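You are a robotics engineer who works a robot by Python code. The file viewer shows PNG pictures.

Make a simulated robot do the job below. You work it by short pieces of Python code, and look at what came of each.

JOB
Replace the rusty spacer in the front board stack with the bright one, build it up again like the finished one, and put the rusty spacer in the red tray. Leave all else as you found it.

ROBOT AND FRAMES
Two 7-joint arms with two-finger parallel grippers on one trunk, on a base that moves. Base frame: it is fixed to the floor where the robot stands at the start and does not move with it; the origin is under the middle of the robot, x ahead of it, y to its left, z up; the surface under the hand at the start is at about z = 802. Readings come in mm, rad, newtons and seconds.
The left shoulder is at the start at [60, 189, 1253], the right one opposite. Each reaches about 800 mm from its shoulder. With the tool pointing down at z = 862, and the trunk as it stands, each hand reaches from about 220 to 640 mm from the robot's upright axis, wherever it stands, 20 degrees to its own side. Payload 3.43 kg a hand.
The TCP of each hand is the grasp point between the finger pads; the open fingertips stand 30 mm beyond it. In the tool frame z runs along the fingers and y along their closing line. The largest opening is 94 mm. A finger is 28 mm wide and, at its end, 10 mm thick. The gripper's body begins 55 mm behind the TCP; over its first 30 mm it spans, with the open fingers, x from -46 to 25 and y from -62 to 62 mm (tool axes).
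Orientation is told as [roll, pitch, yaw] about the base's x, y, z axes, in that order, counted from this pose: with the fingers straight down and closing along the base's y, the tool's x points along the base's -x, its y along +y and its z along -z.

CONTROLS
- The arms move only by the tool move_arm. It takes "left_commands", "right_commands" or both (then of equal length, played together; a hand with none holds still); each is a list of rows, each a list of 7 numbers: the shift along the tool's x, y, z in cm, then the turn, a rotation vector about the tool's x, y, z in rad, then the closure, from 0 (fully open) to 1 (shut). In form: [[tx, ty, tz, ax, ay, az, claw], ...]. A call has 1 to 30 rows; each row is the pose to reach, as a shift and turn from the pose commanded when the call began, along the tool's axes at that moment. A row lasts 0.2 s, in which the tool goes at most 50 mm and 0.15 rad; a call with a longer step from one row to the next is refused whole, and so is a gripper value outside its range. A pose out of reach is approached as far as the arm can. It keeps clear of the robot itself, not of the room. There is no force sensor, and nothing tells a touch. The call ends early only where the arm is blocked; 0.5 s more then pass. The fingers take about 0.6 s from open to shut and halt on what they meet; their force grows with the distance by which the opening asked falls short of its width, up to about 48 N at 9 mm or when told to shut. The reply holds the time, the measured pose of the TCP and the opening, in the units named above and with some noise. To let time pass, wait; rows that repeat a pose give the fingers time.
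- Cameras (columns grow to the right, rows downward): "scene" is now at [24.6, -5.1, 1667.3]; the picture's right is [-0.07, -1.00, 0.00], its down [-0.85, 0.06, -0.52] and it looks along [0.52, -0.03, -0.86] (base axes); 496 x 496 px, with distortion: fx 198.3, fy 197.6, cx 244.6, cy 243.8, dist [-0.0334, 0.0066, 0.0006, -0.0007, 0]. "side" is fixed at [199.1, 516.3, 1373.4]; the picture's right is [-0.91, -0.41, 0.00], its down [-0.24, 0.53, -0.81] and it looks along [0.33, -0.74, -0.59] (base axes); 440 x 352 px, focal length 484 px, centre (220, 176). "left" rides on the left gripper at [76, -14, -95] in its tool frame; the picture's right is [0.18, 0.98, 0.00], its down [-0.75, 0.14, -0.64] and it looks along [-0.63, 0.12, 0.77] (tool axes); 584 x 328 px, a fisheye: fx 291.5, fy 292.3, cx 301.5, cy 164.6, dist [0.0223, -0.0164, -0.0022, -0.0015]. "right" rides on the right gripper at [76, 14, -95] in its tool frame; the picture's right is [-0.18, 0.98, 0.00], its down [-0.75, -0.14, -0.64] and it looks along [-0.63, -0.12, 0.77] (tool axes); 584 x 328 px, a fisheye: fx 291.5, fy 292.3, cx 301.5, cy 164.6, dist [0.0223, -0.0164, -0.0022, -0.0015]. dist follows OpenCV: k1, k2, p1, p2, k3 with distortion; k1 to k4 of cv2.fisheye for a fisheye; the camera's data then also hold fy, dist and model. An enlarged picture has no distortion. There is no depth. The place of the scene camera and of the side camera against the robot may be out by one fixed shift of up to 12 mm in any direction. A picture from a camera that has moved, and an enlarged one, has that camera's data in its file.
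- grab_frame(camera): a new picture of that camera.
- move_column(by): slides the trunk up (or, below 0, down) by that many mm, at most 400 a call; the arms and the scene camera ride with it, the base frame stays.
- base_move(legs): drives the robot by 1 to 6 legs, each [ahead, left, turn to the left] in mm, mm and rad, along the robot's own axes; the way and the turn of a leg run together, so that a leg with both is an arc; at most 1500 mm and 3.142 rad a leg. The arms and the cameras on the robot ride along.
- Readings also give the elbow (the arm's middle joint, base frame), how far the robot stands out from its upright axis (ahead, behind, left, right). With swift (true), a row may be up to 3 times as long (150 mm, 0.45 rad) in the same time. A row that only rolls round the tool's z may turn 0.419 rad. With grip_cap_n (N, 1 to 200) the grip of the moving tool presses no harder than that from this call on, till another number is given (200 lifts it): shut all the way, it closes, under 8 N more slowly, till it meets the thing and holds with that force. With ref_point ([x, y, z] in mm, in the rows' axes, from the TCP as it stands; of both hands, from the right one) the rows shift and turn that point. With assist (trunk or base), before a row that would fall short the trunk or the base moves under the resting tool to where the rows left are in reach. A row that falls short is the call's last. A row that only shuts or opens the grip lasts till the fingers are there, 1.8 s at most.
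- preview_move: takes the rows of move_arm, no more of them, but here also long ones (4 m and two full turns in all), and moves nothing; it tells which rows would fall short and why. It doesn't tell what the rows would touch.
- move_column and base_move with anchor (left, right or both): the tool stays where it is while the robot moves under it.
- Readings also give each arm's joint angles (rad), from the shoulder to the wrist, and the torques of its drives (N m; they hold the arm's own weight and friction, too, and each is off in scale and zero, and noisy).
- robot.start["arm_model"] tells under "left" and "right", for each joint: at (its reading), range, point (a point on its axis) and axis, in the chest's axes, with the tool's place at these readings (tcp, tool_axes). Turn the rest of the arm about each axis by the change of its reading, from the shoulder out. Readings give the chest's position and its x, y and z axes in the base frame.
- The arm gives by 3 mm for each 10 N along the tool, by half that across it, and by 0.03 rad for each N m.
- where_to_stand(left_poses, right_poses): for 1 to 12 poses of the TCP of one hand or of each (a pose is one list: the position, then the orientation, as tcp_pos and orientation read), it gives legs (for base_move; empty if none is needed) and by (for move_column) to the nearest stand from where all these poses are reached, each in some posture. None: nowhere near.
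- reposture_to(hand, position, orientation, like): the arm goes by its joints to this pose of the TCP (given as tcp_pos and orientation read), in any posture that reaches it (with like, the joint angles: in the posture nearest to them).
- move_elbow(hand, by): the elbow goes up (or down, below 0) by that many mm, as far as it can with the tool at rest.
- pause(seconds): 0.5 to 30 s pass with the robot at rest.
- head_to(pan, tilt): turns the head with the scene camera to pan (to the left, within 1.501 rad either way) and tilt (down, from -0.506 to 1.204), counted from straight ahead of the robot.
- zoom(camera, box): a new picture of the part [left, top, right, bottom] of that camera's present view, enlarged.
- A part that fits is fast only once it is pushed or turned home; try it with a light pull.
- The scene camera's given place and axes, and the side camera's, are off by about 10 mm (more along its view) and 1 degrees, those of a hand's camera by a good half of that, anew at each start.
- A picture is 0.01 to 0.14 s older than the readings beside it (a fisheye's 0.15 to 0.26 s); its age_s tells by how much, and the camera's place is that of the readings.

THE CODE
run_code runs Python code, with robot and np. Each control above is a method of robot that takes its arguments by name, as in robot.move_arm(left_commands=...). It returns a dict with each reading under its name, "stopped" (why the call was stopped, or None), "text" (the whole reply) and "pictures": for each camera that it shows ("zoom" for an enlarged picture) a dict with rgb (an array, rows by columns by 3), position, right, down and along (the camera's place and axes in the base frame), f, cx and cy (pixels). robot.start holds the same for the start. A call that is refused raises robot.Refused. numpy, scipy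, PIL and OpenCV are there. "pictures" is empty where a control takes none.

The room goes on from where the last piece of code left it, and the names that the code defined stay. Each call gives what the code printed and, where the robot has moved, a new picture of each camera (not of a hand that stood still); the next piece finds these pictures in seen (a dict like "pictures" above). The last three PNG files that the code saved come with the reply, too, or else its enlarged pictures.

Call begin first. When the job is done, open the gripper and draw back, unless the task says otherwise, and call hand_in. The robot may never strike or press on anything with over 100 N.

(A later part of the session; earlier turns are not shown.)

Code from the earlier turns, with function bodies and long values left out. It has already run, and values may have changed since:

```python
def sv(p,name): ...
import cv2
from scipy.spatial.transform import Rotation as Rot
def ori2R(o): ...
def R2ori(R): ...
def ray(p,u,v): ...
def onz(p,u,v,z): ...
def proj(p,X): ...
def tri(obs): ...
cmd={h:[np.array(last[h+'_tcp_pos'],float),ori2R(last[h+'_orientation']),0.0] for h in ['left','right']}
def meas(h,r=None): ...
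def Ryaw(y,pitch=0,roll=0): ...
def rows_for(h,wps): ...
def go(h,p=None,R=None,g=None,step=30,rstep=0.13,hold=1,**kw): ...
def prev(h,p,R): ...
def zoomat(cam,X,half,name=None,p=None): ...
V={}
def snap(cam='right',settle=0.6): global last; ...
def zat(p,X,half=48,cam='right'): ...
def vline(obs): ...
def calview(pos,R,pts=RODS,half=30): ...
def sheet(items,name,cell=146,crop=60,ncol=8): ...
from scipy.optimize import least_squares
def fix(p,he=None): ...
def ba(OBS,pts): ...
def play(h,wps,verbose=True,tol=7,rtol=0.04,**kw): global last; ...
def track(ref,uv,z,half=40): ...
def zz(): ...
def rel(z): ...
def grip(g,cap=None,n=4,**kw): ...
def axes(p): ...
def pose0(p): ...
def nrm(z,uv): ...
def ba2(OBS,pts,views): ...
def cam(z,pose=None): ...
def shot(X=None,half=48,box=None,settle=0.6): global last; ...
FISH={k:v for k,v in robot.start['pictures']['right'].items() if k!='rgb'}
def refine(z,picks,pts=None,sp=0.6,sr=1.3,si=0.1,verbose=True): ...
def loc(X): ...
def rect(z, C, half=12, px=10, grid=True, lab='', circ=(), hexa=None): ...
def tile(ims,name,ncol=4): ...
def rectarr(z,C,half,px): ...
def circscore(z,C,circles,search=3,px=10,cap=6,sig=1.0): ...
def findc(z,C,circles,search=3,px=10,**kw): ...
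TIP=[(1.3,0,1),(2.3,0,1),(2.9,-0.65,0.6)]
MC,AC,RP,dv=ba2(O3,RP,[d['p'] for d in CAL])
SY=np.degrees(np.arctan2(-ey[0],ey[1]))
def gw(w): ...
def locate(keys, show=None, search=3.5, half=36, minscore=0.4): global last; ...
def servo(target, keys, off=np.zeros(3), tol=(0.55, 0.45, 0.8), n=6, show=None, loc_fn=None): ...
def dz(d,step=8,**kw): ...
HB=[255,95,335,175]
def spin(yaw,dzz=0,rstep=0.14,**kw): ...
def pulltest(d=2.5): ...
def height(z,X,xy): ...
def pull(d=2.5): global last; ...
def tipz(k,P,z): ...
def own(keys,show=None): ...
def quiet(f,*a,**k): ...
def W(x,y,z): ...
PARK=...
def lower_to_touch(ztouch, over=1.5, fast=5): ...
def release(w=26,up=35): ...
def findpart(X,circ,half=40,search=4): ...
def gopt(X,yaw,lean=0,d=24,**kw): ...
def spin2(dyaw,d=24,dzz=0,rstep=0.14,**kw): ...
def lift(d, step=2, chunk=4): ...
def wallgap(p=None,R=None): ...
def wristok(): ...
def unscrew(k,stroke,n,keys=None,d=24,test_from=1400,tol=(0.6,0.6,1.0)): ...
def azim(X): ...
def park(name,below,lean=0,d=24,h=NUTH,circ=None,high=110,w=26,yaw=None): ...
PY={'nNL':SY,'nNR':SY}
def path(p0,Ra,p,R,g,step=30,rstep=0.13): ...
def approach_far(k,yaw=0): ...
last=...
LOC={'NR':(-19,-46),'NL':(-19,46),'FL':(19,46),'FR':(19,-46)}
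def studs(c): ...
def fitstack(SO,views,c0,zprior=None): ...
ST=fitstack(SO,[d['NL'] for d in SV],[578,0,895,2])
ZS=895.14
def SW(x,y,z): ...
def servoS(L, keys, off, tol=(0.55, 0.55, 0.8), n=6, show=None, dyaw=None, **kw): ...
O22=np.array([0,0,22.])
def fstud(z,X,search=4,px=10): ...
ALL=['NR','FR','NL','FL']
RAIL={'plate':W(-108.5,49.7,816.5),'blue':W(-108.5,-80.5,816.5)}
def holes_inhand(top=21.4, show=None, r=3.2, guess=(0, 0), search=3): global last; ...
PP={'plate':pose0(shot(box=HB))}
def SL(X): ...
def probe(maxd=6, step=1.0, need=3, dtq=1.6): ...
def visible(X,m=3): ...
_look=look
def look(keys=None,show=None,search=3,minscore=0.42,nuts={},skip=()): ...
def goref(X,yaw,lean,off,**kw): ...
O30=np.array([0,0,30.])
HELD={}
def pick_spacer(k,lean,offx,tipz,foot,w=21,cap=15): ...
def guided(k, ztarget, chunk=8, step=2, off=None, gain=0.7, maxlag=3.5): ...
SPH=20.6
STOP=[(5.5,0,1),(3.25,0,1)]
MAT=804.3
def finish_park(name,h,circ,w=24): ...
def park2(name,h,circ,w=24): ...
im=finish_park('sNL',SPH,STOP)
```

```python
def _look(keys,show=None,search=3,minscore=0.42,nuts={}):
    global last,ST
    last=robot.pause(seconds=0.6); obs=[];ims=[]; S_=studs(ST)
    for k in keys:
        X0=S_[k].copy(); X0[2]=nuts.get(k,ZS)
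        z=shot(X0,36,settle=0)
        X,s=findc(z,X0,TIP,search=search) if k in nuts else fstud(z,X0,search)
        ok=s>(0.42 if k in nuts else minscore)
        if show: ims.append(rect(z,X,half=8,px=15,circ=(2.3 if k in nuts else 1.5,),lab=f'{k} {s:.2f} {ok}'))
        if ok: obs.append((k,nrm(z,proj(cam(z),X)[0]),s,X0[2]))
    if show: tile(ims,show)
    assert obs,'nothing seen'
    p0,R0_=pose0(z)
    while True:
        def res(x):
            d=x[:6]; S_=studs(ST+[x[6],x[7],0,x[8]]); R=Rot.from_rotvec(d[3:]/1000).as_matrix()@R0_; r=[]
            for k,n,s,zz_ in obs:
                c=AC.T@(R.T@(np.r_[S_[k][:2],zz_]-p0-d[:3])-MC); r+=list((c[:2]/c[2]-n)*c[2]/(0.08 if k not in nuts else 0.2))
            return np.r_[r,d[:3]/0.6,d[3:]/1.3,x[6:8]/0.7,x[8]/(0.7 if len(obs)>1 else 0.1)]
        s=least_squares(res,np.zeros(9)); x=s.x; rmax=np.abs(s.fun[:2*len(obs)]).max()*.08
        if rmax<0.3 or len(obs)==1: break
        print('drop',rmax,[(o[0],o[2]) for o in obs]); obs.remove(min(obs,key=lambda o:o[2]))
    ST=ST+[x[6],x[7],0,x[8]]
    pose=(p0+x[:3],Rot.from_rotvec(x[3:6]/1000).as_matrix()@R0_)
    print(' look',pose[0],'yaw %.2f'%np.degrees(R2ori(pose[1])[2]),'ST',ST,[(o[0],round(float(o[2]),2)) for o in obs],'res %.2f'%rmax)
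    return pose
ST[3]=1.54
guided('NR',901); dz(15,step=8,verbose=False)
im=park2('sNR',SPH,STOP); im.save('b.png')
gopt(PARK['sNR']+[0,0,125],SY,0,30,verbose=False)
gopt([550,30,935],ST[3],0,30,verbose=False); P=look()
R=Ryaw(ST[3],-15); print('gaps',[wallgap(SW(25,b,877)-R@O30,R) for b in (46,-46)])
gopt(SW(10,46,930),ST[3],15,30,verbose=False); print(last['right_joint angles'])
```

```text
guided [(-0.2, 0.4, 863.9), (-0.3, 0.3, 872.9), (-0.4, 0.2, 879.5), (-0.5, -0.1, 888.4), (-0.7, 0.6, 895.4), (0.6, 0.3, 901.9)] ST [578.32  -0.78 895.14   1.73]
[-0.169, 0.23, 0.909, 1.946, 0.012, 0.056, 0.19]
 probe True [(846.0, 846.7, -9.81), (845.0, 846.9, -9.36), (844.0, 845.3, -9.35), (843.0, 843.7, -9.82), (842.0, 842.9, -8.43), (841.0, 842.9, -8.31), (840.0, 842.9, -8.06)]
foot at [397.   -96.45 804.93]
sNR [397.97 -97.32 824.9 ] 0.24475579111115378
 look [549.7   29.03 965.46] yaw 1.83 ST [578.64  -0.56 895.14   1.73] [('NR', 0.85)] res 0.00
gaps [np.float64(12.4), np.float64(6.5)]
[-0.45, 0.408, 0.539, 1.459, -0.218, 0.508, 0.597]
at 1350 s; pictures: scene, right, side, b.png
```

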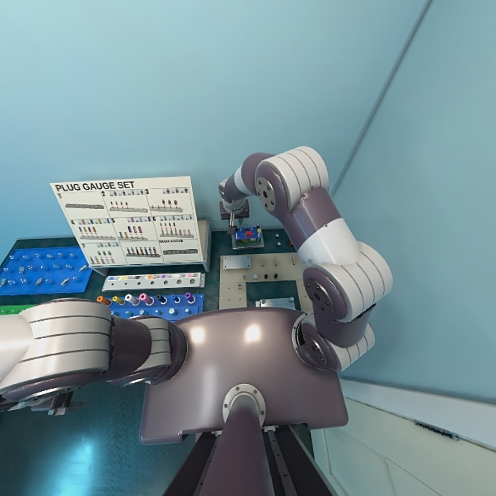

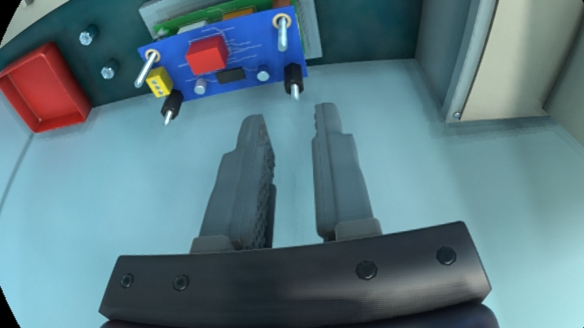

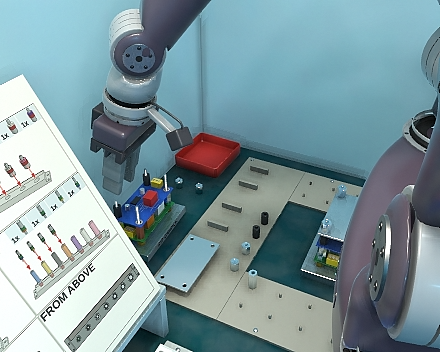

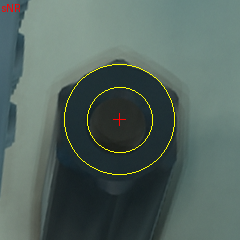

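```python
def carry_plane(X,off,lean,step=20):
    p,R,g=cmd['right']; F0=p+R@off; X=np.array(X,float)
    goref(F0,azim(F0),lean,off,verbose=False,hold=0)
    L=np.linalg.norm(X-F0); n=max(1,int(np.ceil(L/step))); s=[0.35/n]+[k/n for k in range(1,n)]+[1-f/n for f in (0.45,0.2,0.07,0,0)]
    w=[]
    for t in s:
        F=F0+(X-F0)*t; R=Ryaw(azim(F),-lean); w.append((F-R@off,R,g))
    play('right',w,verbose=False); print(' carried',last['right_joint angles'])
pick_spacer('FL',15,3,877,861.4,w=20)
sv(shot(box=HB),'c.png'); assert pull()
guided('FL',901); go('right',cmd['right'][0]+[-5,0,20],step=8,verbose=False)
X=PARK['sFL']; R=Ryaw(azim(X),-15); print(prev('right',X-R@HELD['foot'],R))
X=PARK['sFR']; R=Ryaw(azim(X),-17); print(prev('right',X-R@HELD['foot'],R))
```

```text
[0.59 0.2  0.6 ]
[-0.14 -0.2  -0.63]
 look [592.05  46.73 908.48] yaw 1.65 ST [578.93  -0.52 895.14   1.47] [('NR', 0.76), ('FR', 0.45), ('FL', 0.83)] res 0.03
 look [592.21  45.85 905.76] yaw 1.64 ST [578.6   -0.29 895.14   1.54] [('NR', 0.76), ('FR', 0.49), ('NL', 0.45), ('FL', 0.82)] res 0.05
servo err [-0.54  0.14  0.24] yaw 0.00 after 1
right at [592.2  46.7 904.8] ypr [  1.66 -14.84   0.06] err [-0.93  0.86  0.72] rerr [ 0.88  2.83 -0.94] w 11.4
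 look [591.9   45.86 905.85] yaw 1.69 ST [578.51  -0.2  895.14   1.52] [('NR', 0.77), ('FR', 0.54), ('NL', 0.45)] res 0.03
foot in hand [ 7.11  0.26 44.09]
  pull 904.7 907.1 [-0.43 -0.29 -0.27] free? True
 guided [(-0.1, -0.1, 864.0), (0.1, -0.4, 872.0), (0.3, -0.0, 878.9), (0.0, -0.3, 887.3), (-0.2, 0.2, 895.6), (0.0, -0.9, 901.5)] ST [578.69  -0.36 895.14   1.52]
right hand would fall short: row 1 (row 1: joint 2 at its end (1 is at the shoulder); short by 20.0 mm and 0.017 rad; another posture of the arm reaches the last pose; with assist the robot looks for a place from which the rows are in reach)
every row is in reach
at 1379 s; pictures: scene, right, side, a.png, c.png
```

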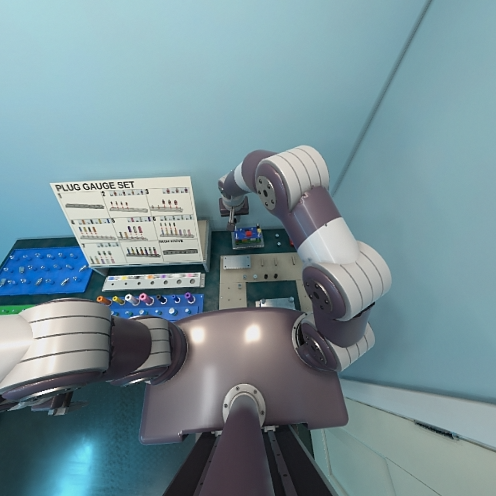

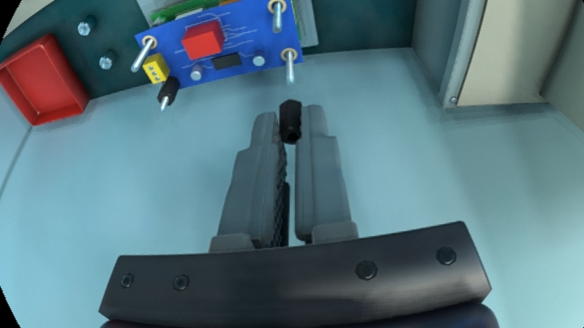

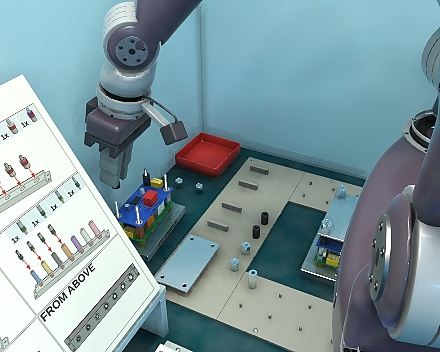

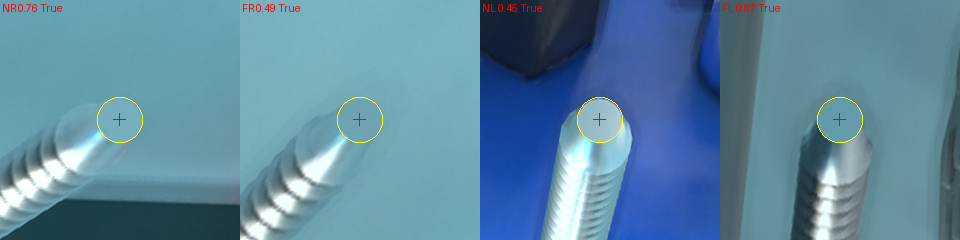

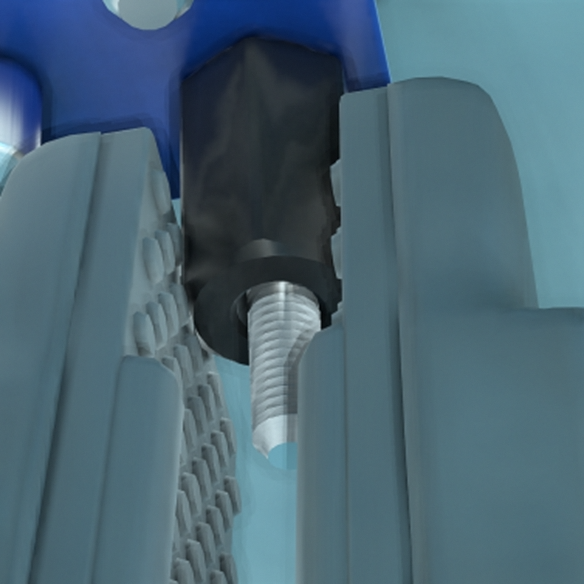

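```python
def prev_plane(pts,off,lean):
    p,R,g=cmd['right']; F0=p+R@off; w=[]
    for X in pts:
        n=max(1,int(np.linalg.norm(X-F0)/40))
        for k in range(1,n+1):
            F=F0+(X-F0)*k/n; R=Ryaw(azim(F),-lean); w.append((F-R@off,R,g))
        F0=X
    return robot.preview_move(right_commands=[[float(x) for x in r] for r in rows_for('right',w)])['text']
for L in [(-160,-200),(-160,-235),(-140,-211),(-108,-211),(-150,-250)]:
    X=W(*L,MAT); print(L,prev_plane([X+[0,0,115],X],HELD['foot'],15))
print(last['right_joint angles'],last['chest position'])
```

```text
(-160, -200) every row is in reach
(-160, -235) every row is in reach
(-140, -211) every row is in reach
(-108, -211) every row is in reach
(-150, -250) every row is in reach
[-0.443, 0.422, 0.52, 1.435, -0.201, 0.536, 0.572] [88.6, 51.7, 1125.5]
at 1379 s; pictures: scene, side
```

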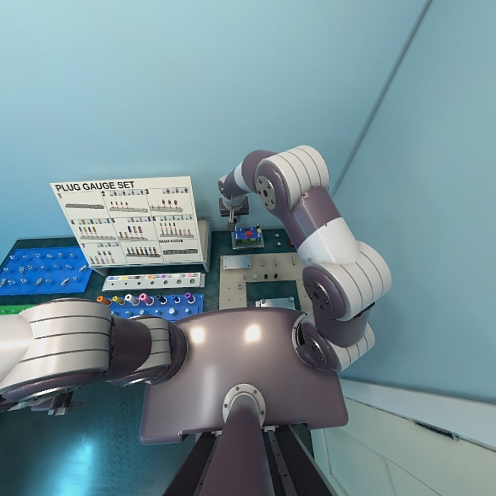

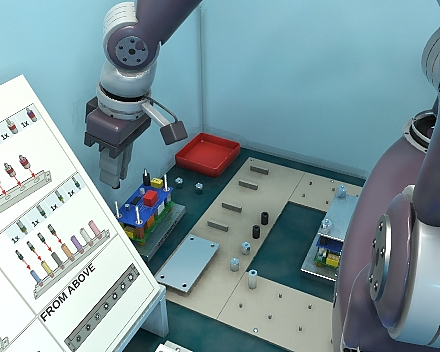

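```python
PARK.update(sFL=W(-152,-202,MAT),sFR=W(-152,-238,MAT))
def park3(name,h,circ,w=22):
    X=PARK[name]; lean=HELD['lean']; off=HELD['foot']; PY[name]=azim(X)
    carry_plane(X+[0,0,112],off,lean); goref(X+[0,0,40],PY[name],lean,off,step=20,verbose=False); print(last['right_joint angles'])
    goref(X+[0,0,15],PY[name],lean,off,step=10,verbose=False)
    goref(X+[0,0,3.5],PY[name],lean,off,step=4); print(last['right_joint angles'])
    assert probe(11); sv(zoomat('side',X+[-50,20,60],60),'c.png'); return finish_park(name,h,circ,w)
im=park3('sFL',SPH,STOP); im.save('a.png')
dz(70,step=20); print(last['right_joint angles'])
carry_plane(SW(5,-46,925),O30,15)
```

```text
carried [0.222, -0.161, 0.73, 2.217, 0.021, 0.093, -0.019]
[0.223, 0.061, 0.859, 2.129, -0.012, -0.171, 0.012]
right at [ 411.5 -196.4  851.9] ypr [-12.83 -15.07  -0.  ] err [-0.91  1.22 -0.33] rerr [-0.27 -1.17 -0.68] w 11.4
[0.22, 0.176, 0.939, 2.044, -0.005, -0.279, 0.007]
 probe True [(852.2, 851.9, -9.51), (851.2, 851.6, -8.72), (850.2, 850.0, -8.99), (849.2, 850.1, -8.73), (848.2, 848.4, -9.24), (847.2, 848.4, -8.26), (846.2, 848.4, -7.31)]
foot at [ 415.82 -198.75  803.4 ]
sFL [ 416.86 -198.81  824.9 ] 0.2728963535843012
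right at [ 411.9 -198.3  952.8] ypr [-12.89 -15.24  -0.11] err [-0.51 -0.68 -0.43] rerr [-2.82 -3.67 -2.2 ] w 22.5
[0.223, -0.056, 0.663, 2.264, -0.035, 0.005, 0.035]
 carried [-0.209, 0.401, 0.459, 1.695, -0.012, 0.323, 0.017]
at 1404 s; pictures: scene, right, side, c.png, a.png
```

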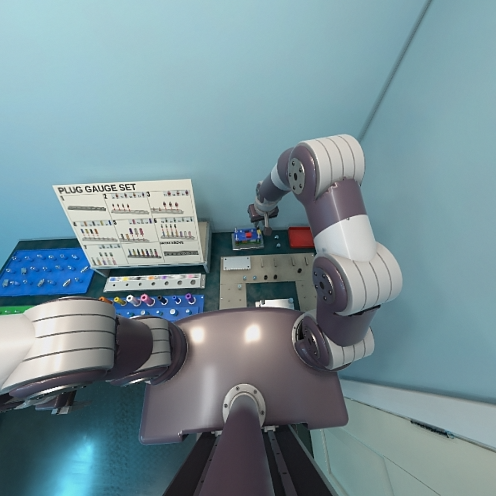

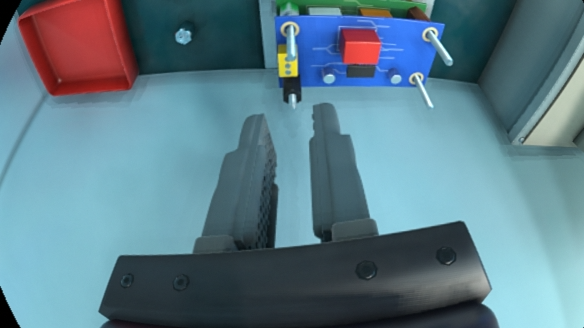

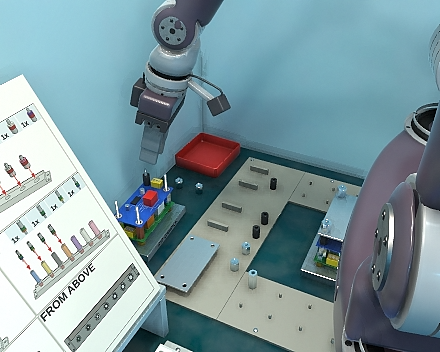

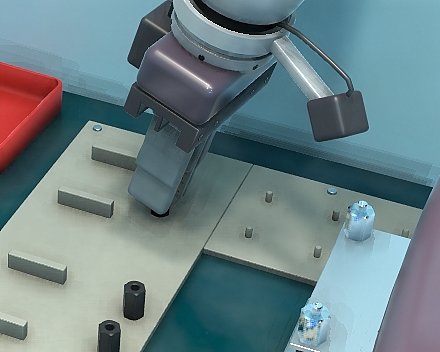

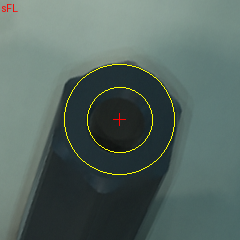

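```python
gopt(SW(12,-46,925),ST[3],17,30,verbose=False); print(last['right_joint angles'])
pick_spacer('FR',17,6,877.7,861.4,w=19)
sv(shot(box=HB),'b.png'); print(wallgap()); assert pull()
guided('FR',901); go('right',cmd['right'][0]+[-5,0,20],step=8,verbose=False)
im=park3('sFR',SPH,STOP); im.save('a.png')
dz(70,step=20); print(last['right_joint angles'])
carry_plane([530,-80,940],O30,17); gopt([530,-40,945],ST[3]+45,0,22); print(last['right_joint angles'])
```

```text
[-0.237, 0.393, 0.485, 1.679, -0.216, 0.297, 0.408]
[ 0.14  0.34 -0.2 ]
[ 0.07 -0.12  0.25]
 look [595.9  -46.34 907.37] yaw 1.63 ST [578.45  -0.26 895.14   1.62] [('NR', 0.61), ('FR', 0.77), ('NL', 0.81)] res 0.03
 look [595.16 -46.26 905.54] yaw 1.56 ST [577.82  -0.02 895.14   1.55] [('NR', 0.6), ('FR', 0.77), ('NL', 0.82)] res 0.03
 look [595.56 -45.27 906.18] yaw 1.63 ST [578.34  -0.41 895.14   1.63] [('NR', 0.55), ('FR', 0.74), ('NL', 0.82)] res 0.03
 look [595.99 -45.53 905.51] yaw 1.59 ST [578.36  -0.52 895.14   1.55] [('NR', 0.54), ('FR', 0.76), ('NL', 0.83)] res 0.02
 look [596.97 -45.18 906.11] yaw 1.62 ST [578.63  -0.   895.14   1.6 ] [('NR', 0.57), ('FR', 0.74), ('NL', 0.82)] res 0.02
 look [596.57 -45.01 906.49] yaw 1.62 ST [578.76   0.22 895.14   1.59] [('NR', 0.54), ('FR', 0.73), ('NL', 0.81)] res 0.03
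servo err [-0.4  -0.21 -0.13] yaw 0.00 after 5
right at [597.4 -45.4 906.3] ypr [  1.49 -17.07  -0.06] err [ 0.95 -0.26 -0.46] rerr [-0.92 -1.32 -0.75] w 11.4
 look [596.44 -45.76 906.73] yaw 1.50 ST [579.02  -0.29 895.14   1.5 ] [('NR', 0.44), ('NL', 0.8)] res 0.01
foot in hand [10.65 -0.04 44.15]
9.7
  pull 906.3 908.4 [0.54 1.05 1.29] free? True
 guided [(0.4, 0.5, 863.7), (-0.1, 0.0, 871.7), (0.4, -0.0, 879.9), (-0.1, 0.0, 887.2), (-0.3, -0.7, 895.6), (0.2, 0.8, 901.9)] ST [578.89  -0.19 895.14   1.51]
 carried [0.353, -0.019, 0.616, 2.278, -0.023, -0.03, 0.019]
[0.346, 0.215, 0.775, 2.149, 0.007, -0.295, -0.003]
right at [ 411.4 -236.   854.3] ypr [-20.11 -17.19  -0.06] err [-1.65 -2.32  1.17] rerr [-2.02 -2.77 -5.17] w 11.4
[0.354, 0.326, 0.843, 2.066, -0.002, -0.391, -0.003]
 probe True [(853.1, 854.3, -9.76), (852.1, 853.2, -9.21), (851.1, 852.2, -9.67), (850.1, 850.1, -10.07), (849.1, 849.2, -9.54), (848.1, 849.2, -9.08), (847.1, 849.2, -7.85)]
foot at [ 414.56 -235.33  803.68]
sFR [ 415.61 -236.    824.9 ] 0.23029395928106527
right at [ 413.3 -233.5  953.9] ypr [-19.94 -17.25  -0.23] err [ 0.25  0.18 -0.23] rerr [-5.06 -2.74 -3.06] w 22.3
[0.342, 0.028, 0.628, 2.267, 0.058, -0.08, -0.052]
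 carried [-0.157, 0.204, 0.522, 1.95, -0.037, 0.171, 0.047]
right at [529.  -39.8 965.6] ypr [46.41  0.11 -0.17] err [-1.   0.2 -1.4] rerr [-3.52 -0.8  -1.73] w 22.3
[-0.253, 0.419, 0.391, 1.696, -0.005, 0.635, -0.553]
at 1463 s; pictures: scene, right, side, b.png, c.png, a.png
```

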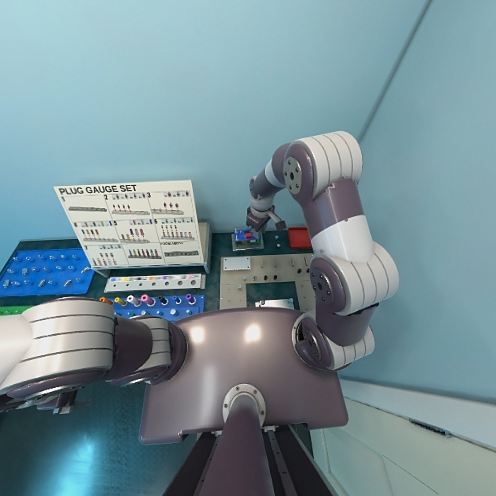

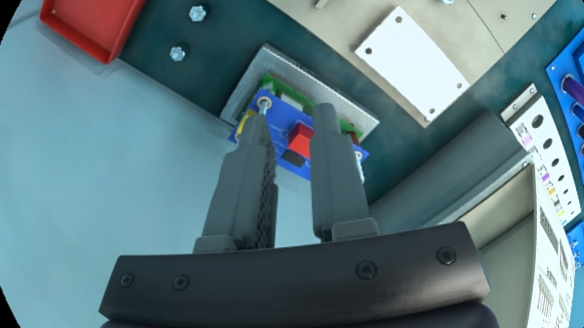

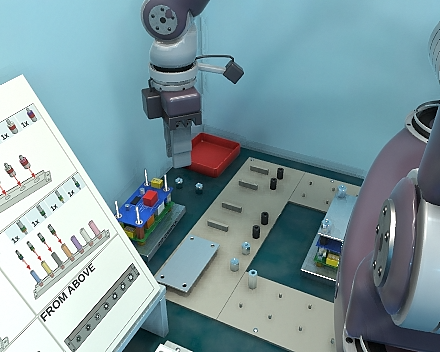

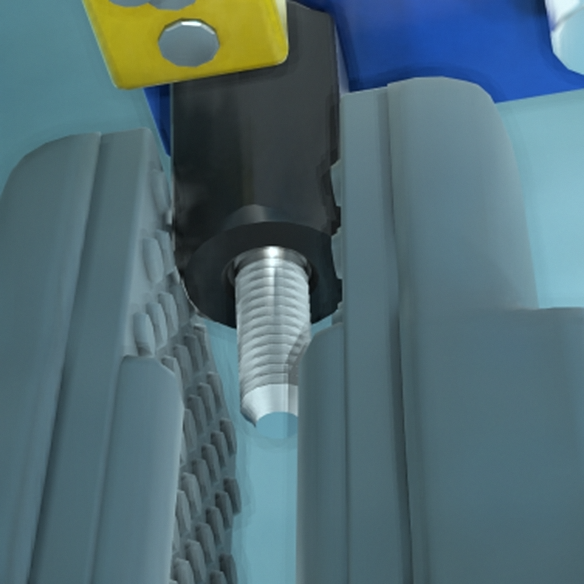

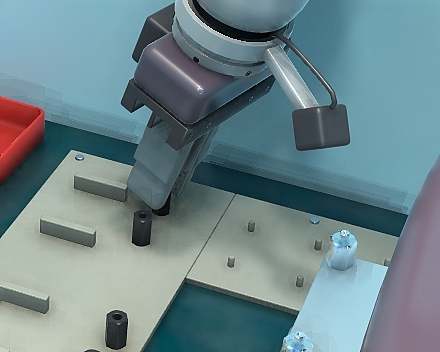

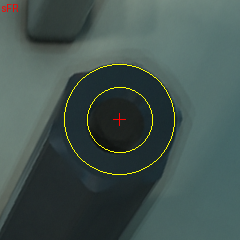

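```python
grip(gw(68),n=3,verbose=False)
gopt([560,0,940],ST[3]+90,0,22,verbose=False); gopt(SW(-2,0,912),ST[3]+90,0,22,step=8)
P,e=quiet(servoS,(0,0,910),None,O22,tol=(0.9,1,2),dyaw=90); print(e)
dz(-35,step=7); P,e=quiet(servoS,(0,0,875),None,O22,tol=(0.9,1,2),dyaw=90); print(e)
dz(-14.5,step=5)
P,e=servoS((0,0,860.4),None,O22,tol=(0.5,0.8,0.9),show='a.png',dyaw=90)
grip(1.0,cap=20,n=7); P=look()
HELD.update(foot=P[1].T@(SW(0,0,859.4)-P[0]),lean=0); print(HELD)
z=shot(box=[190,10,400,220]); sv(z,'b.png'); print(pull())
sv(zoomat('side',[580,0,880],50),'c.png')
```

```text
right at [577.1  -0.  935. ] ypr [91.62  0.11  0.17] err [0.21 0.24 1.  ] rerr [-2.08  2.94  1.86] w 67.9
[-0.07  0.02  0.15]
right at [577.7   0.7 895.2] ypr [91.62  0.23  0.17] err [-1.71  0.05 -1.25] rerr [-4.08  2.89  1.86] w 67.9
[ 0.4  -0.49  0.47]
right at [579.3   0.1 882.3] ypr [91.62  0.11  0.06] err [-0.11 -0.55  0.35] rerr [-2.03  0.95  1.87] w 67.9
 look [579.56   0.7  881.72] yaw 91.62 ST [578.5    0.22 895.14   1.63] [('NR', 0.45), ('FR', 0.52)] res 0.01
 look [578.13  -0.42 881.99] yaw 91.66 ST [578.52  -0.   895.14   1.7 ] [('NR', 0.54), ('FR', 0.63)] res 0.02
servo err [0.45 0.48 0.41] yaw 0.05 after 1
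right at [577.8  -0.6 881.4] ypr [91.56  0.06 -0.11] err [-0.61 -0.85 -1.23] rerr [-0.95 -2.03  0.87] w 55.2
 look [578.08  -0.29 882.41] yaw 91.57 ST [578.67   0.15 895.14   1.67] [('NR', 0.58), ('FR', 0.61)] res 0.02
{'foot': array([-0.46, -0.56, 23.01]), 'lean': 0, 'k': 'FR'}
  pull 881.4 883.6 [ 0.31 -0.19  0.19] free? True
True
at 1480 s; pictures: scene, right, side, a.png, b.png, c.png
```

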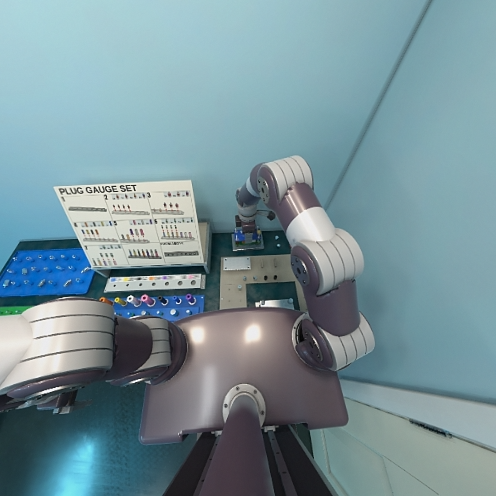

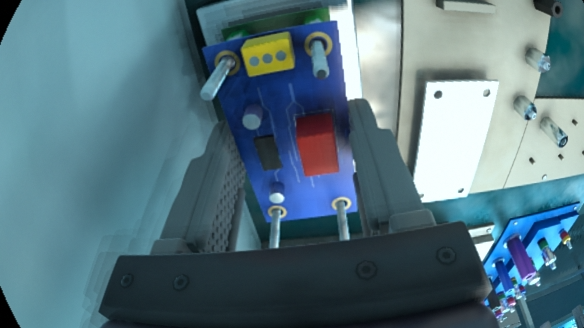

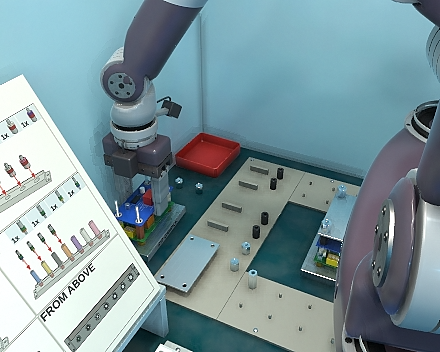

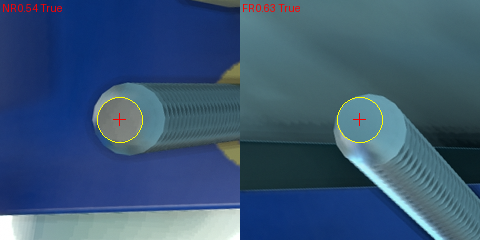

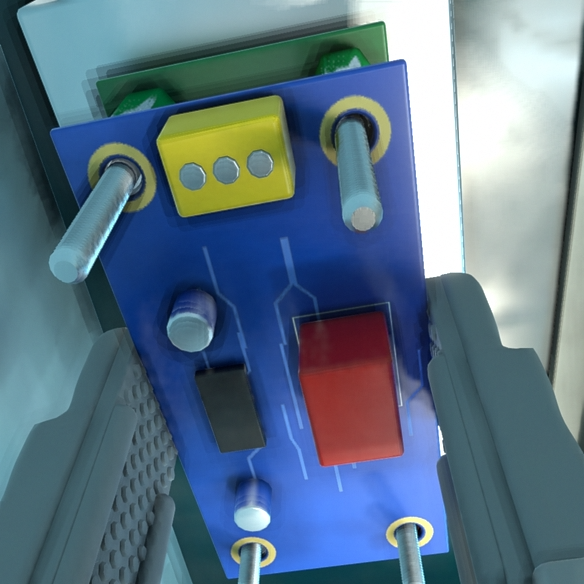

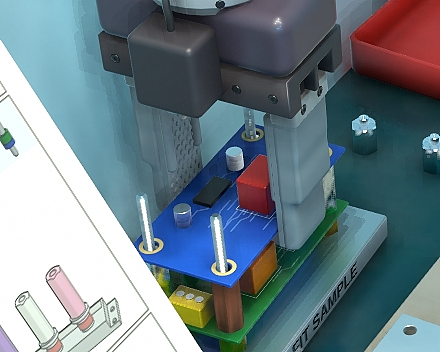

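```python
HELD['foot'][:2]=[-0.2,0]
guided((0,0),889)
lift(14,step=2,chunk=7); print(last['right_tcp_pos'],last['right_gripper_width'])
go('right',cmd['right'][0]+[-6,0,15],step=8,verbose=False)
xh,Q=holes_inhand(top=21,show='a.png')
X=RAIL['blue']; goref(X+[0,0,105],SY+90,0,HELD['foot'],verbose=False); goref(X+[0,0,20],SY+90,0,HELD['foot'],step=15); print(last['right_joint angles'])
sv(zoomat('side',X,50),'c.png')
```

```text
guided [(-0.7, -0.2, 861.4), (-0.2, 0.7, 869.9), (-0.1, 0.2, 878.1), (-0.0, 0.5, 887.1), (0.6, 0.4, 888.4)] ST [578.68  -0.09 895.14   1.56]
[577.4, -0.5, 925.0] 55.2
 in hand [ -0.71   0.05  20.96   2.5  -24.76  -1.74] res 0.31 [0.89, 0.97, 0.93, 0.71]
right at [462.3 -78.2 860.2] ypr [87.95  0.17  0.  ] err [-2.14  0.68  0.69] rerr [-3.    0.1  -1.73] w 55.2
[-0.19, 0.468, 0.635, 1.829, -0.014, 0.211, -1.333]
at 1495 s; pictures: scene, right, side, a.png, c.png
```

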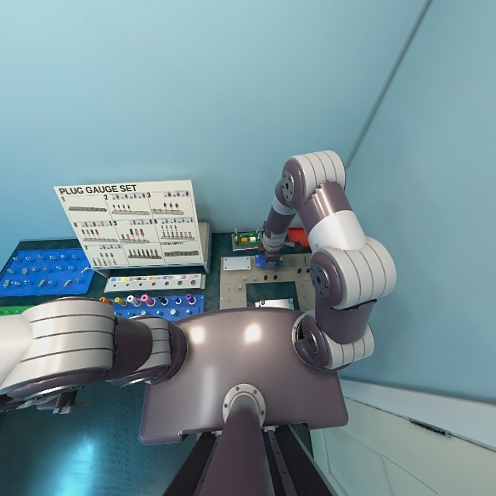

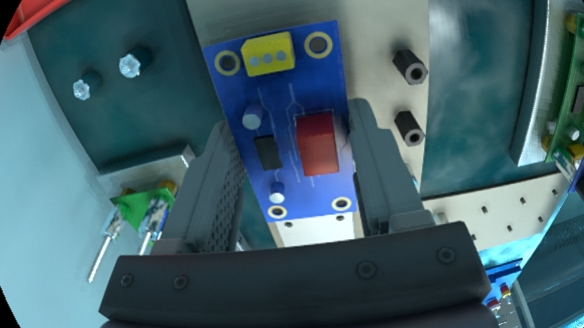

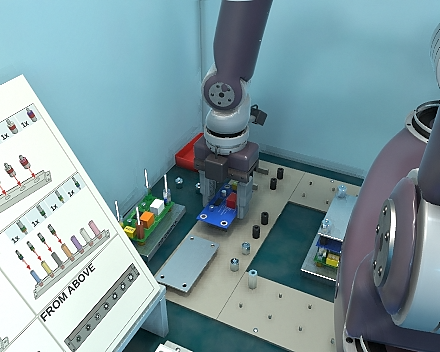

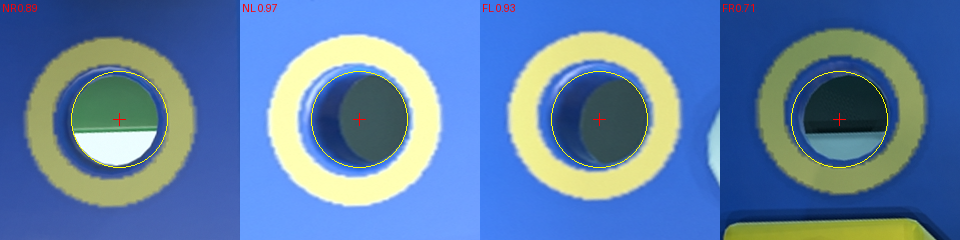

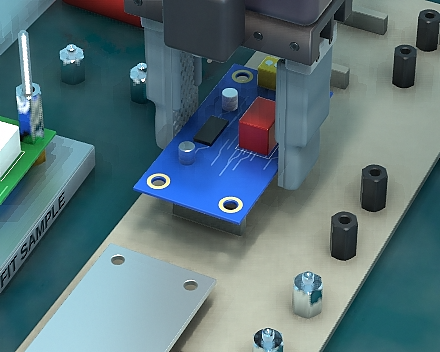

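```python
def holes_inhand(top=21.4,show=None,circ=[(3.2,0,1)],guess=(0,0),search=3):
    global last
    last=robot.pause(seconds=0.5); ims=[];obs=[]
    for k,(a,b) in LOC.items():
        t=np.array([-b+guess[0],-a+guess[1],top]); p,R=meas('right'); z=shot(p+R@t,36,settle=0); p,R=pose0(z); z['pose']=(p,R)
        X,s=findc(z,p+R@t,circ,search=search); obs.append((k,nrm(z,proj(cam(z),X)[0]),s))
        ims.append(rect(z,X,half=8,px=15,circ=[c[0] for c in circ],lab=f'{k} {s:.2f}'))
    if show: tile(ims,show)
    def pts(x):
        Rb=Rot.from_rotvec(x[3:]/1000).as_matrix(); return {k:x[:3]+Rb@np.array([-b,-a,0.]) for k,(a,b) in LOC.items()}
    def res(x):
        Q=pts(x); r_=[]
        for k,n,s in obs:
            c=AC.T@(Q[k]-MC); r_+=list((c[:2]/c[2]-n)*c[2]/0.08)
        return np.r_[r_,(x[2]-top)/1.5,x[3:5]/30]
    s=least_squares(res,np.r_[0,0,top,0,0,0.]); print(' in hand',s.x,'res',(np.abs(s.fun[:8]).max()*.08).round(2),[round(float(o[2]),2) for o in obs])
    return s.x,pts(s.x)
RING=[(3.8,0,1),(5.65,0,1)]
xh,Q=holes_inhand(top=21,circ=RING)
goref(RAIL['blue']+[1.5,0,3.5],SY+90,0,HELD['foot'],step=5); assert probe(10); PP['blue']=pose0(shot(box=HB)); print(PP['blue'][0])
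dz(2,step=1.5,verbose=False); release(68,up=45)
gopt([500,-40,945],SY+45,0,22,verbose=False); gopt([535,15,935],ST[3],0,22,g=0)
P=look(); z=shot(SW(0,10,850),85); z['pose']=P; sv(z,'b.png'); V['gr0']=z
X=SW(-19,46,859.4); z=shot(X,36); z['pose']=P; ims=[rect(z,X,lab='rust',circ=(3.2,6.5),hexa=(13,ST[3]))]
gopt([555,-10,935],ST[3]+60,0,22)
P=look(); z=shot(SW(0,10,850),85); z['pose']=P; sv(z,'c.png'); V['gr1']=z
z=shot(X,36); z['pose']=P; ims.append(rect(z,X,lab='rust',circ=(3.2,6.5),hexa=(13,ST[3]))); tile(ims,'a.png')
```

```text
in hand [-0.26  0.07 19.4  -4.16 -6.07  0.74] res 0.03 [0.99, 0.99, 0.99, 0.95]
right at [463.7 -79.2 842.4] ypr [88.06  0.17 -0.11] err [-2.24 -0.32 -0.61] rerr [-3.07 -1.9   0.27] w 55.2
 probe True [(843.0, 842.4, -12.67), (842.0, 840.5, -12.75), (841.0, 840.7, -12.74), (840.0, 840.2, -12.54), (839.0, 838.9, -12.61), (838.0, 838.6, -11.53), (837.0, 838.6, -10.97)]
[464.86 -79.74 838.56]
right at [536.   15.7 956.2] ypr [ 1.6   0.11 -0.29] err [ 1.   0.7 -0.8] rerr [-5.05  1.86  0.86] w 93.9
 look [535.3   15.25 957.26] yaw 1.64 ST [578.72   0.36 895.14   1.59] [('FR', 0.8), ('NL', 0.86), ('FL', 0.71)] res 0.02
right at [553.7 -11.4 956.7] ypr [61.88  0.17  0.  ] err [-1.3 -1.4 -0.3] rerr [-2.64  1.42  5.03] w 93.9
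 look [553.88 -10.24 957.01] yaw 61.76 ST [578.43  -0.18 895.14   1.5 ] [('NR', 0.74), ('FR', 0.79), ('NL', 0.92), ('FL', 0.86)] res 0.03
at 1517 s; pictures: scene, right, side, b.png, c.png, a.png
```

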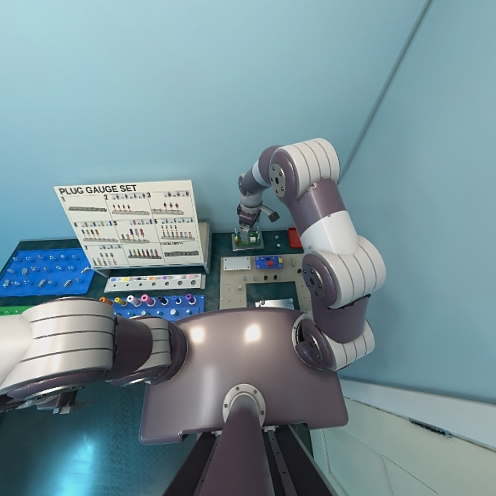

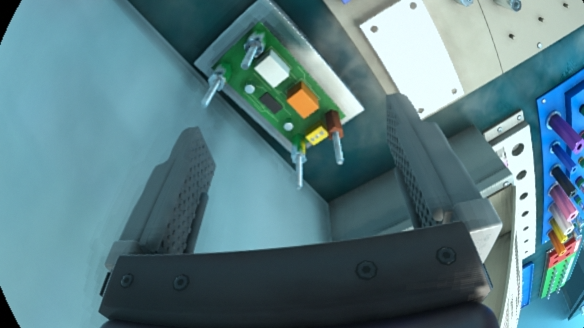

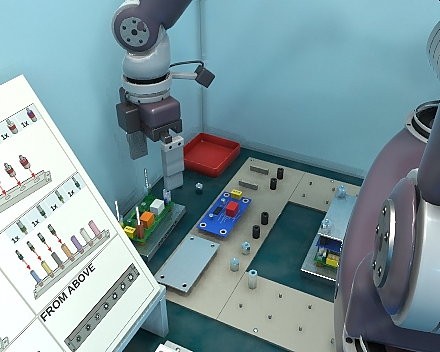

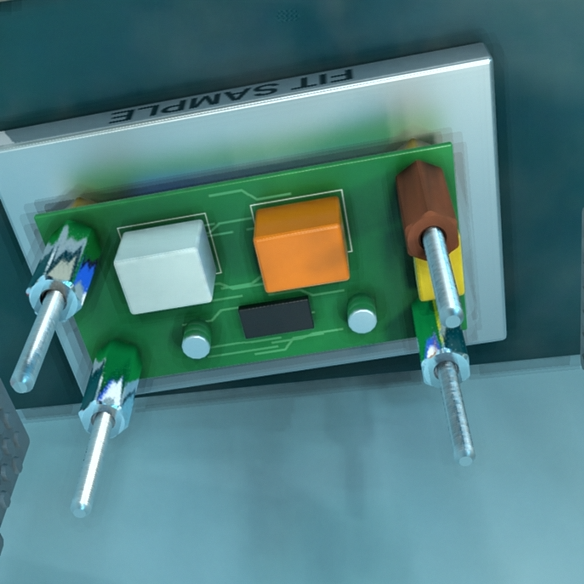

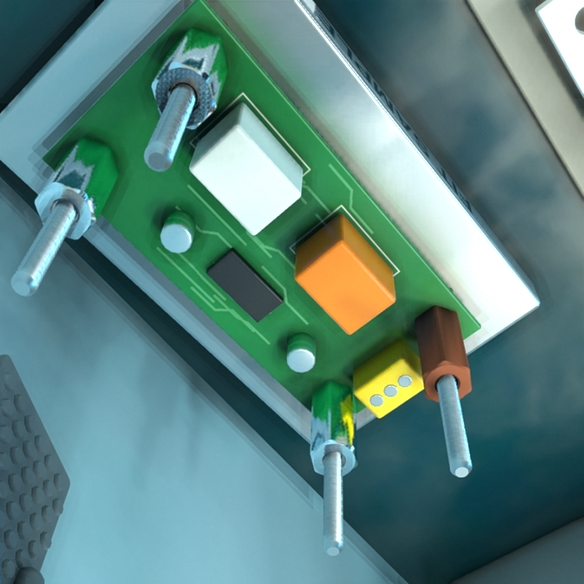

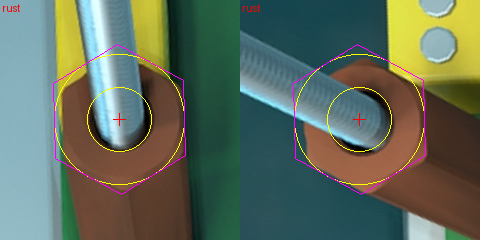

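```python
c0,c1=cam(V['gr0']),cam(V['gr1'])
for n,a,b in [('orange nl',(341,226),(395,291)),('orange fl',(349,280),(350,333))]:
    X,e=tri([(c0,*a),(c1,*b)]); print(n,SL(X),e)
print('terminal top',SL(onz(c1,390,391,843.5)))
def pick_spacer(k,lean,offx,tipz,foot,w=21,cap=15):
    a,b=LOC[k]
    grip(gw(w),n=3,verbose=False)
    goref(SW(a+offx,b,925),ST[3],lean,O30,verbose=False); goref(SW(a+offx,b,901),ST[3],lean,O30,step=10,verbose=False)
    P,e=quiet(servoS,(a+offx,b,900),None,O30,tol=(0.9,0.7,1.5),dyaw=0,n=4); print(e)
    zm=tipz+14
    dz(-(900-zm),step=5,verbose=False)
    P,e=quiet(servoS,(a+offx,b,zm),None,O30,tol=(0.9,0.7,1.2),n=4); print(e)
    dz(-(zm-tipz)+0.5,step=3,verbose=False)
    P,e=servoS((a+offx,b,tipz),None,O30,tol=(0.7,0.45,0.8),show='a.png')
    grip(1.0,cap=cap,n=7); P=look()
    ft=P[1].T@(SW(a,b,foot)-P[0]); print('foot in hand',ft); ft[1]=0
    HELD.update(foot=ft,lean=lean,k=k); return ft
gopt(SW(-19,46,935),ST[3],0,30,verbose=False)
pick_spacer('NL',0,0,848.5,829.4,w=20)
sv(shot(box=HB),'b.png'); print(pull())
sv(zoomat('side',SW(-19,46,860),35),'c.png')
```

```text
orange nl [-19.23  24.76 843.69] [1.56, 1.56]
orange fl [ -4.48  24.95 846.54] [0.64, 0.64]
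terminal top [ -0.69  47.37 843.5 ]
[-0.14  0.07  0.04]
[ 0.01 -0.38 -0.35]
 look [558.42  44.93 879.23] yaw 1.52 ST [578.43  -0.65 895.14   1.52] [('NR', 0.73), ('NL', 0.68)] res 0.01
servo err [-0.03  0.03 -0.73] yaw 0.00 after 0
right at [557.3  45.5 879.2] ypr [ 1.49 -0.06 -0.11] err [-1.96 -0.85  0.38] rerr [-1.97 -1.05 -0.25] w 11.5
 look [557.58  45.09 879.02] yaw 1.54 ST [578.34  -0.63 895.14   1.52] [('NR', 0.72)] res 0.00
foot in hand [-0.46 -0.15 49.62]
  pull 879.2 882.1 [-0.33 -0.05 -0.26] free? True
True
at 1538 s; pictures: scene, right, side, a.png, b.png, c.png
```

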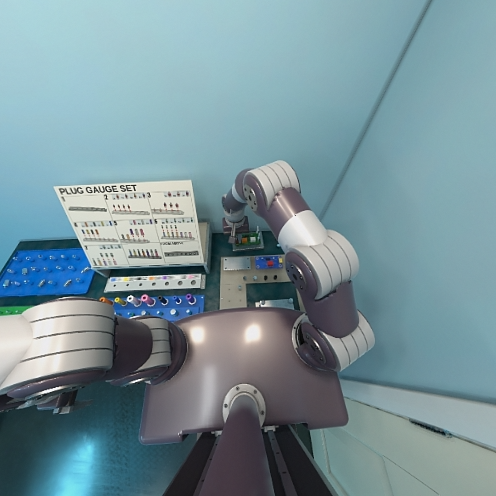

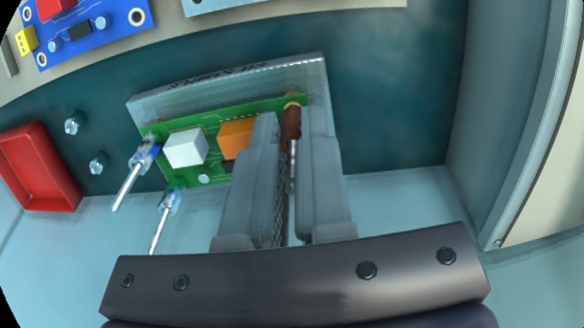

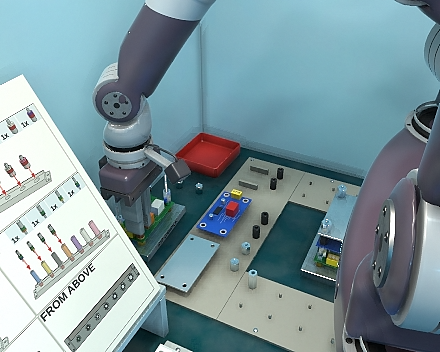

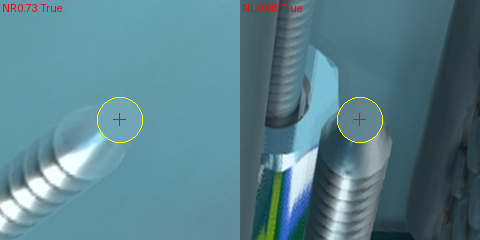

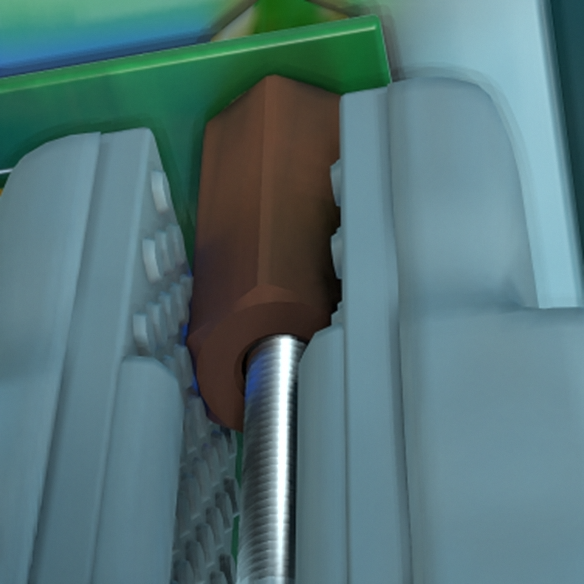

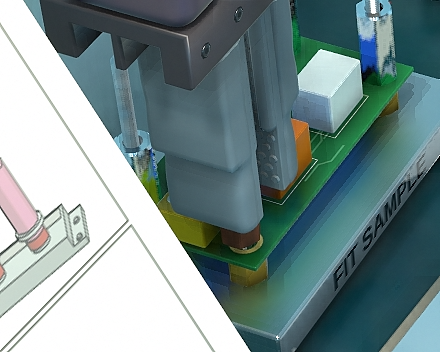

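```python
guided('NL',901); go('right',cmd['right'][0]+[-5,0,18],step=8,verbose=False)
PARK['rust']=np.array([563,-236,804.])
goref(PARK['rust']+[0,0,112],SY,0,HELD['foot'],step=25); goref(PARK['rust']+[0,0,45],SY,0,HELD['foot'],step=15)
z=shot(PARK['rust'],110); sv(z,'a.png'); print(last['right_joint angles'],wallgap())
```

```text
guided [(1.2, 0.0, 831.8), (0.9, 0.2, 838.7), (0.1, -0.3, 847.1), (0.2, 0.0, 854.6), (0.4, 0.0, 862.1), (0.1, 0.1, 871.7), (-0.3, -0.1, 878.5), (0.1, 0.1, 886.4), (-1.9, 0.4, 894.7), (-1.1, 0.2, 902.0), (0.4, 0.0, 900.7)] ST [578.74   0.03 895.14   1.52]
right at [ 562.6 -236.4  965.9] ypr [-2.01  0.11  0.  ] err [ 0.06 -0.42  0.28] rerr [ 0.07  2.   -0.94] w 11.5
right at [ 560.6 -235.5  899.7] ypr [-2.01  0.11  0.11] err [-1.94  0.48  1.08] rerr [ 2.07  1.93 -0.94] w 11.5
[0.232, 0.62, 0.454, 1.494, 0.002, 0.576, -0.199] 20.1
at 1564 s; pictures: scene, right, side, a.png
```

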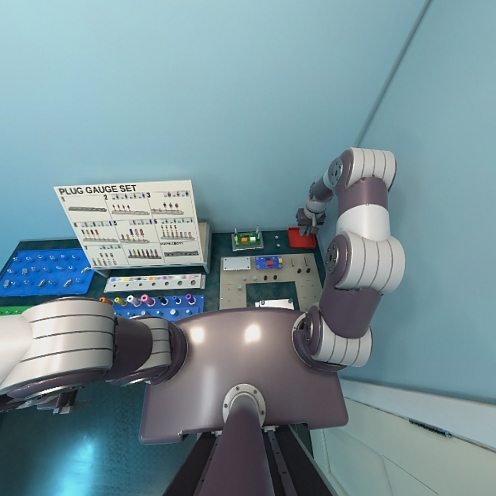

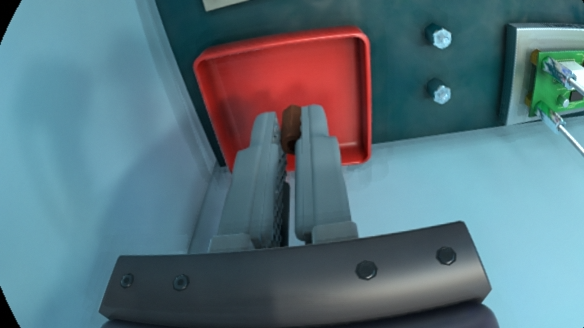

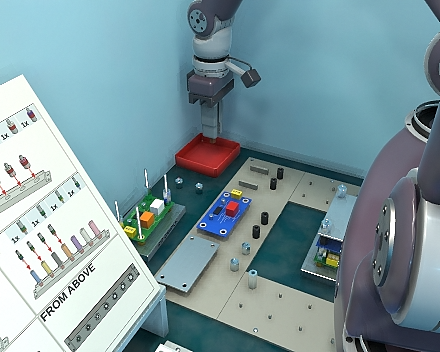

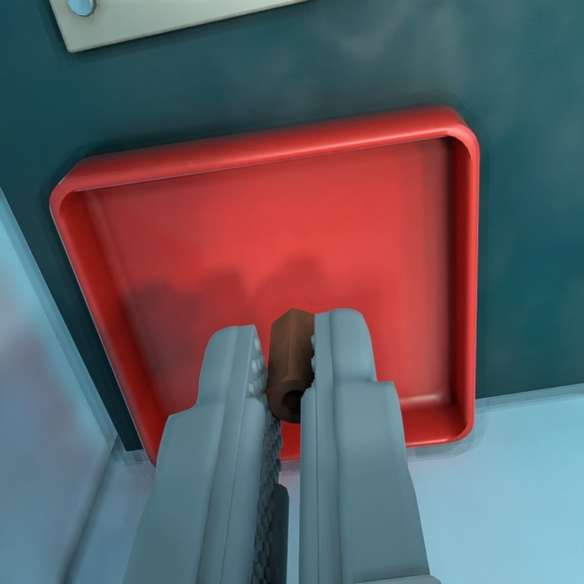

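```python
goref(PARK['rust']+[3,0,6],SY,0,HELD['foot'],step=8); assert probe(12)
LSP=29.2
im=finish_park('rust',LSP,STOP); 
dz(75,step=20,verbose=False)
gopt([450,-20,930],SY,0,30,verbose=False); gopt([378,41,880],SY,0,30); print(last['right_joint angles'])
BS=np.array([370.5,40.5,MAT+LSP])
Y,s,z=findpart(BS,[(5.6,0,1),(3.25,0,1)],search=4); print(Y,s)
tile([im,rect(z,Y,lab='bright',circ=(3.25,5.6),hexa=(12,SY))],'a.png'); sv(z,'b.png')
```

```text
right at [ 565.1 -237.3  859.5] ypr [-2.01  0.23  0.11] err [-0.44 -1.32 -0.12] rerr [ 2.14  3.93 -0.94] w 11.5
 probe True [(859.6, 859.5, -15.41), (858.6, 859.2, -15.55), (857.6, 857.0, -15.69), (856.6, 856.6, -15.43), (855.6, 856.6, -15.25), (854.6, 854.5, -15.94), (853.6, 854.1, -15.56), (852.6, 852.8, -15.12), (851.6, 851.9, -15.53), (850.6, 851.8, -15.17), (849.6, 851.7, -12.81)]
foot at [ 565.73 -235.6   802.16]
rust [ 566.42 -235.63  833.2 ] 0.2625281562431271
right at [377.6  42.  908.5] ypr [-1.95 -0.11 -0.17] err [-0.4  1.  -1.5] rerr [-3.07 -1.9   0.06] w 24.4
[-0.667, 0.237, 0.665, 1.965, -0.009, 0.276, 0.707]
[367.6  44.5 833.5] 0.2055977444051576
at 1585 s; pictures: scene, right, side, a.png, b.png
```

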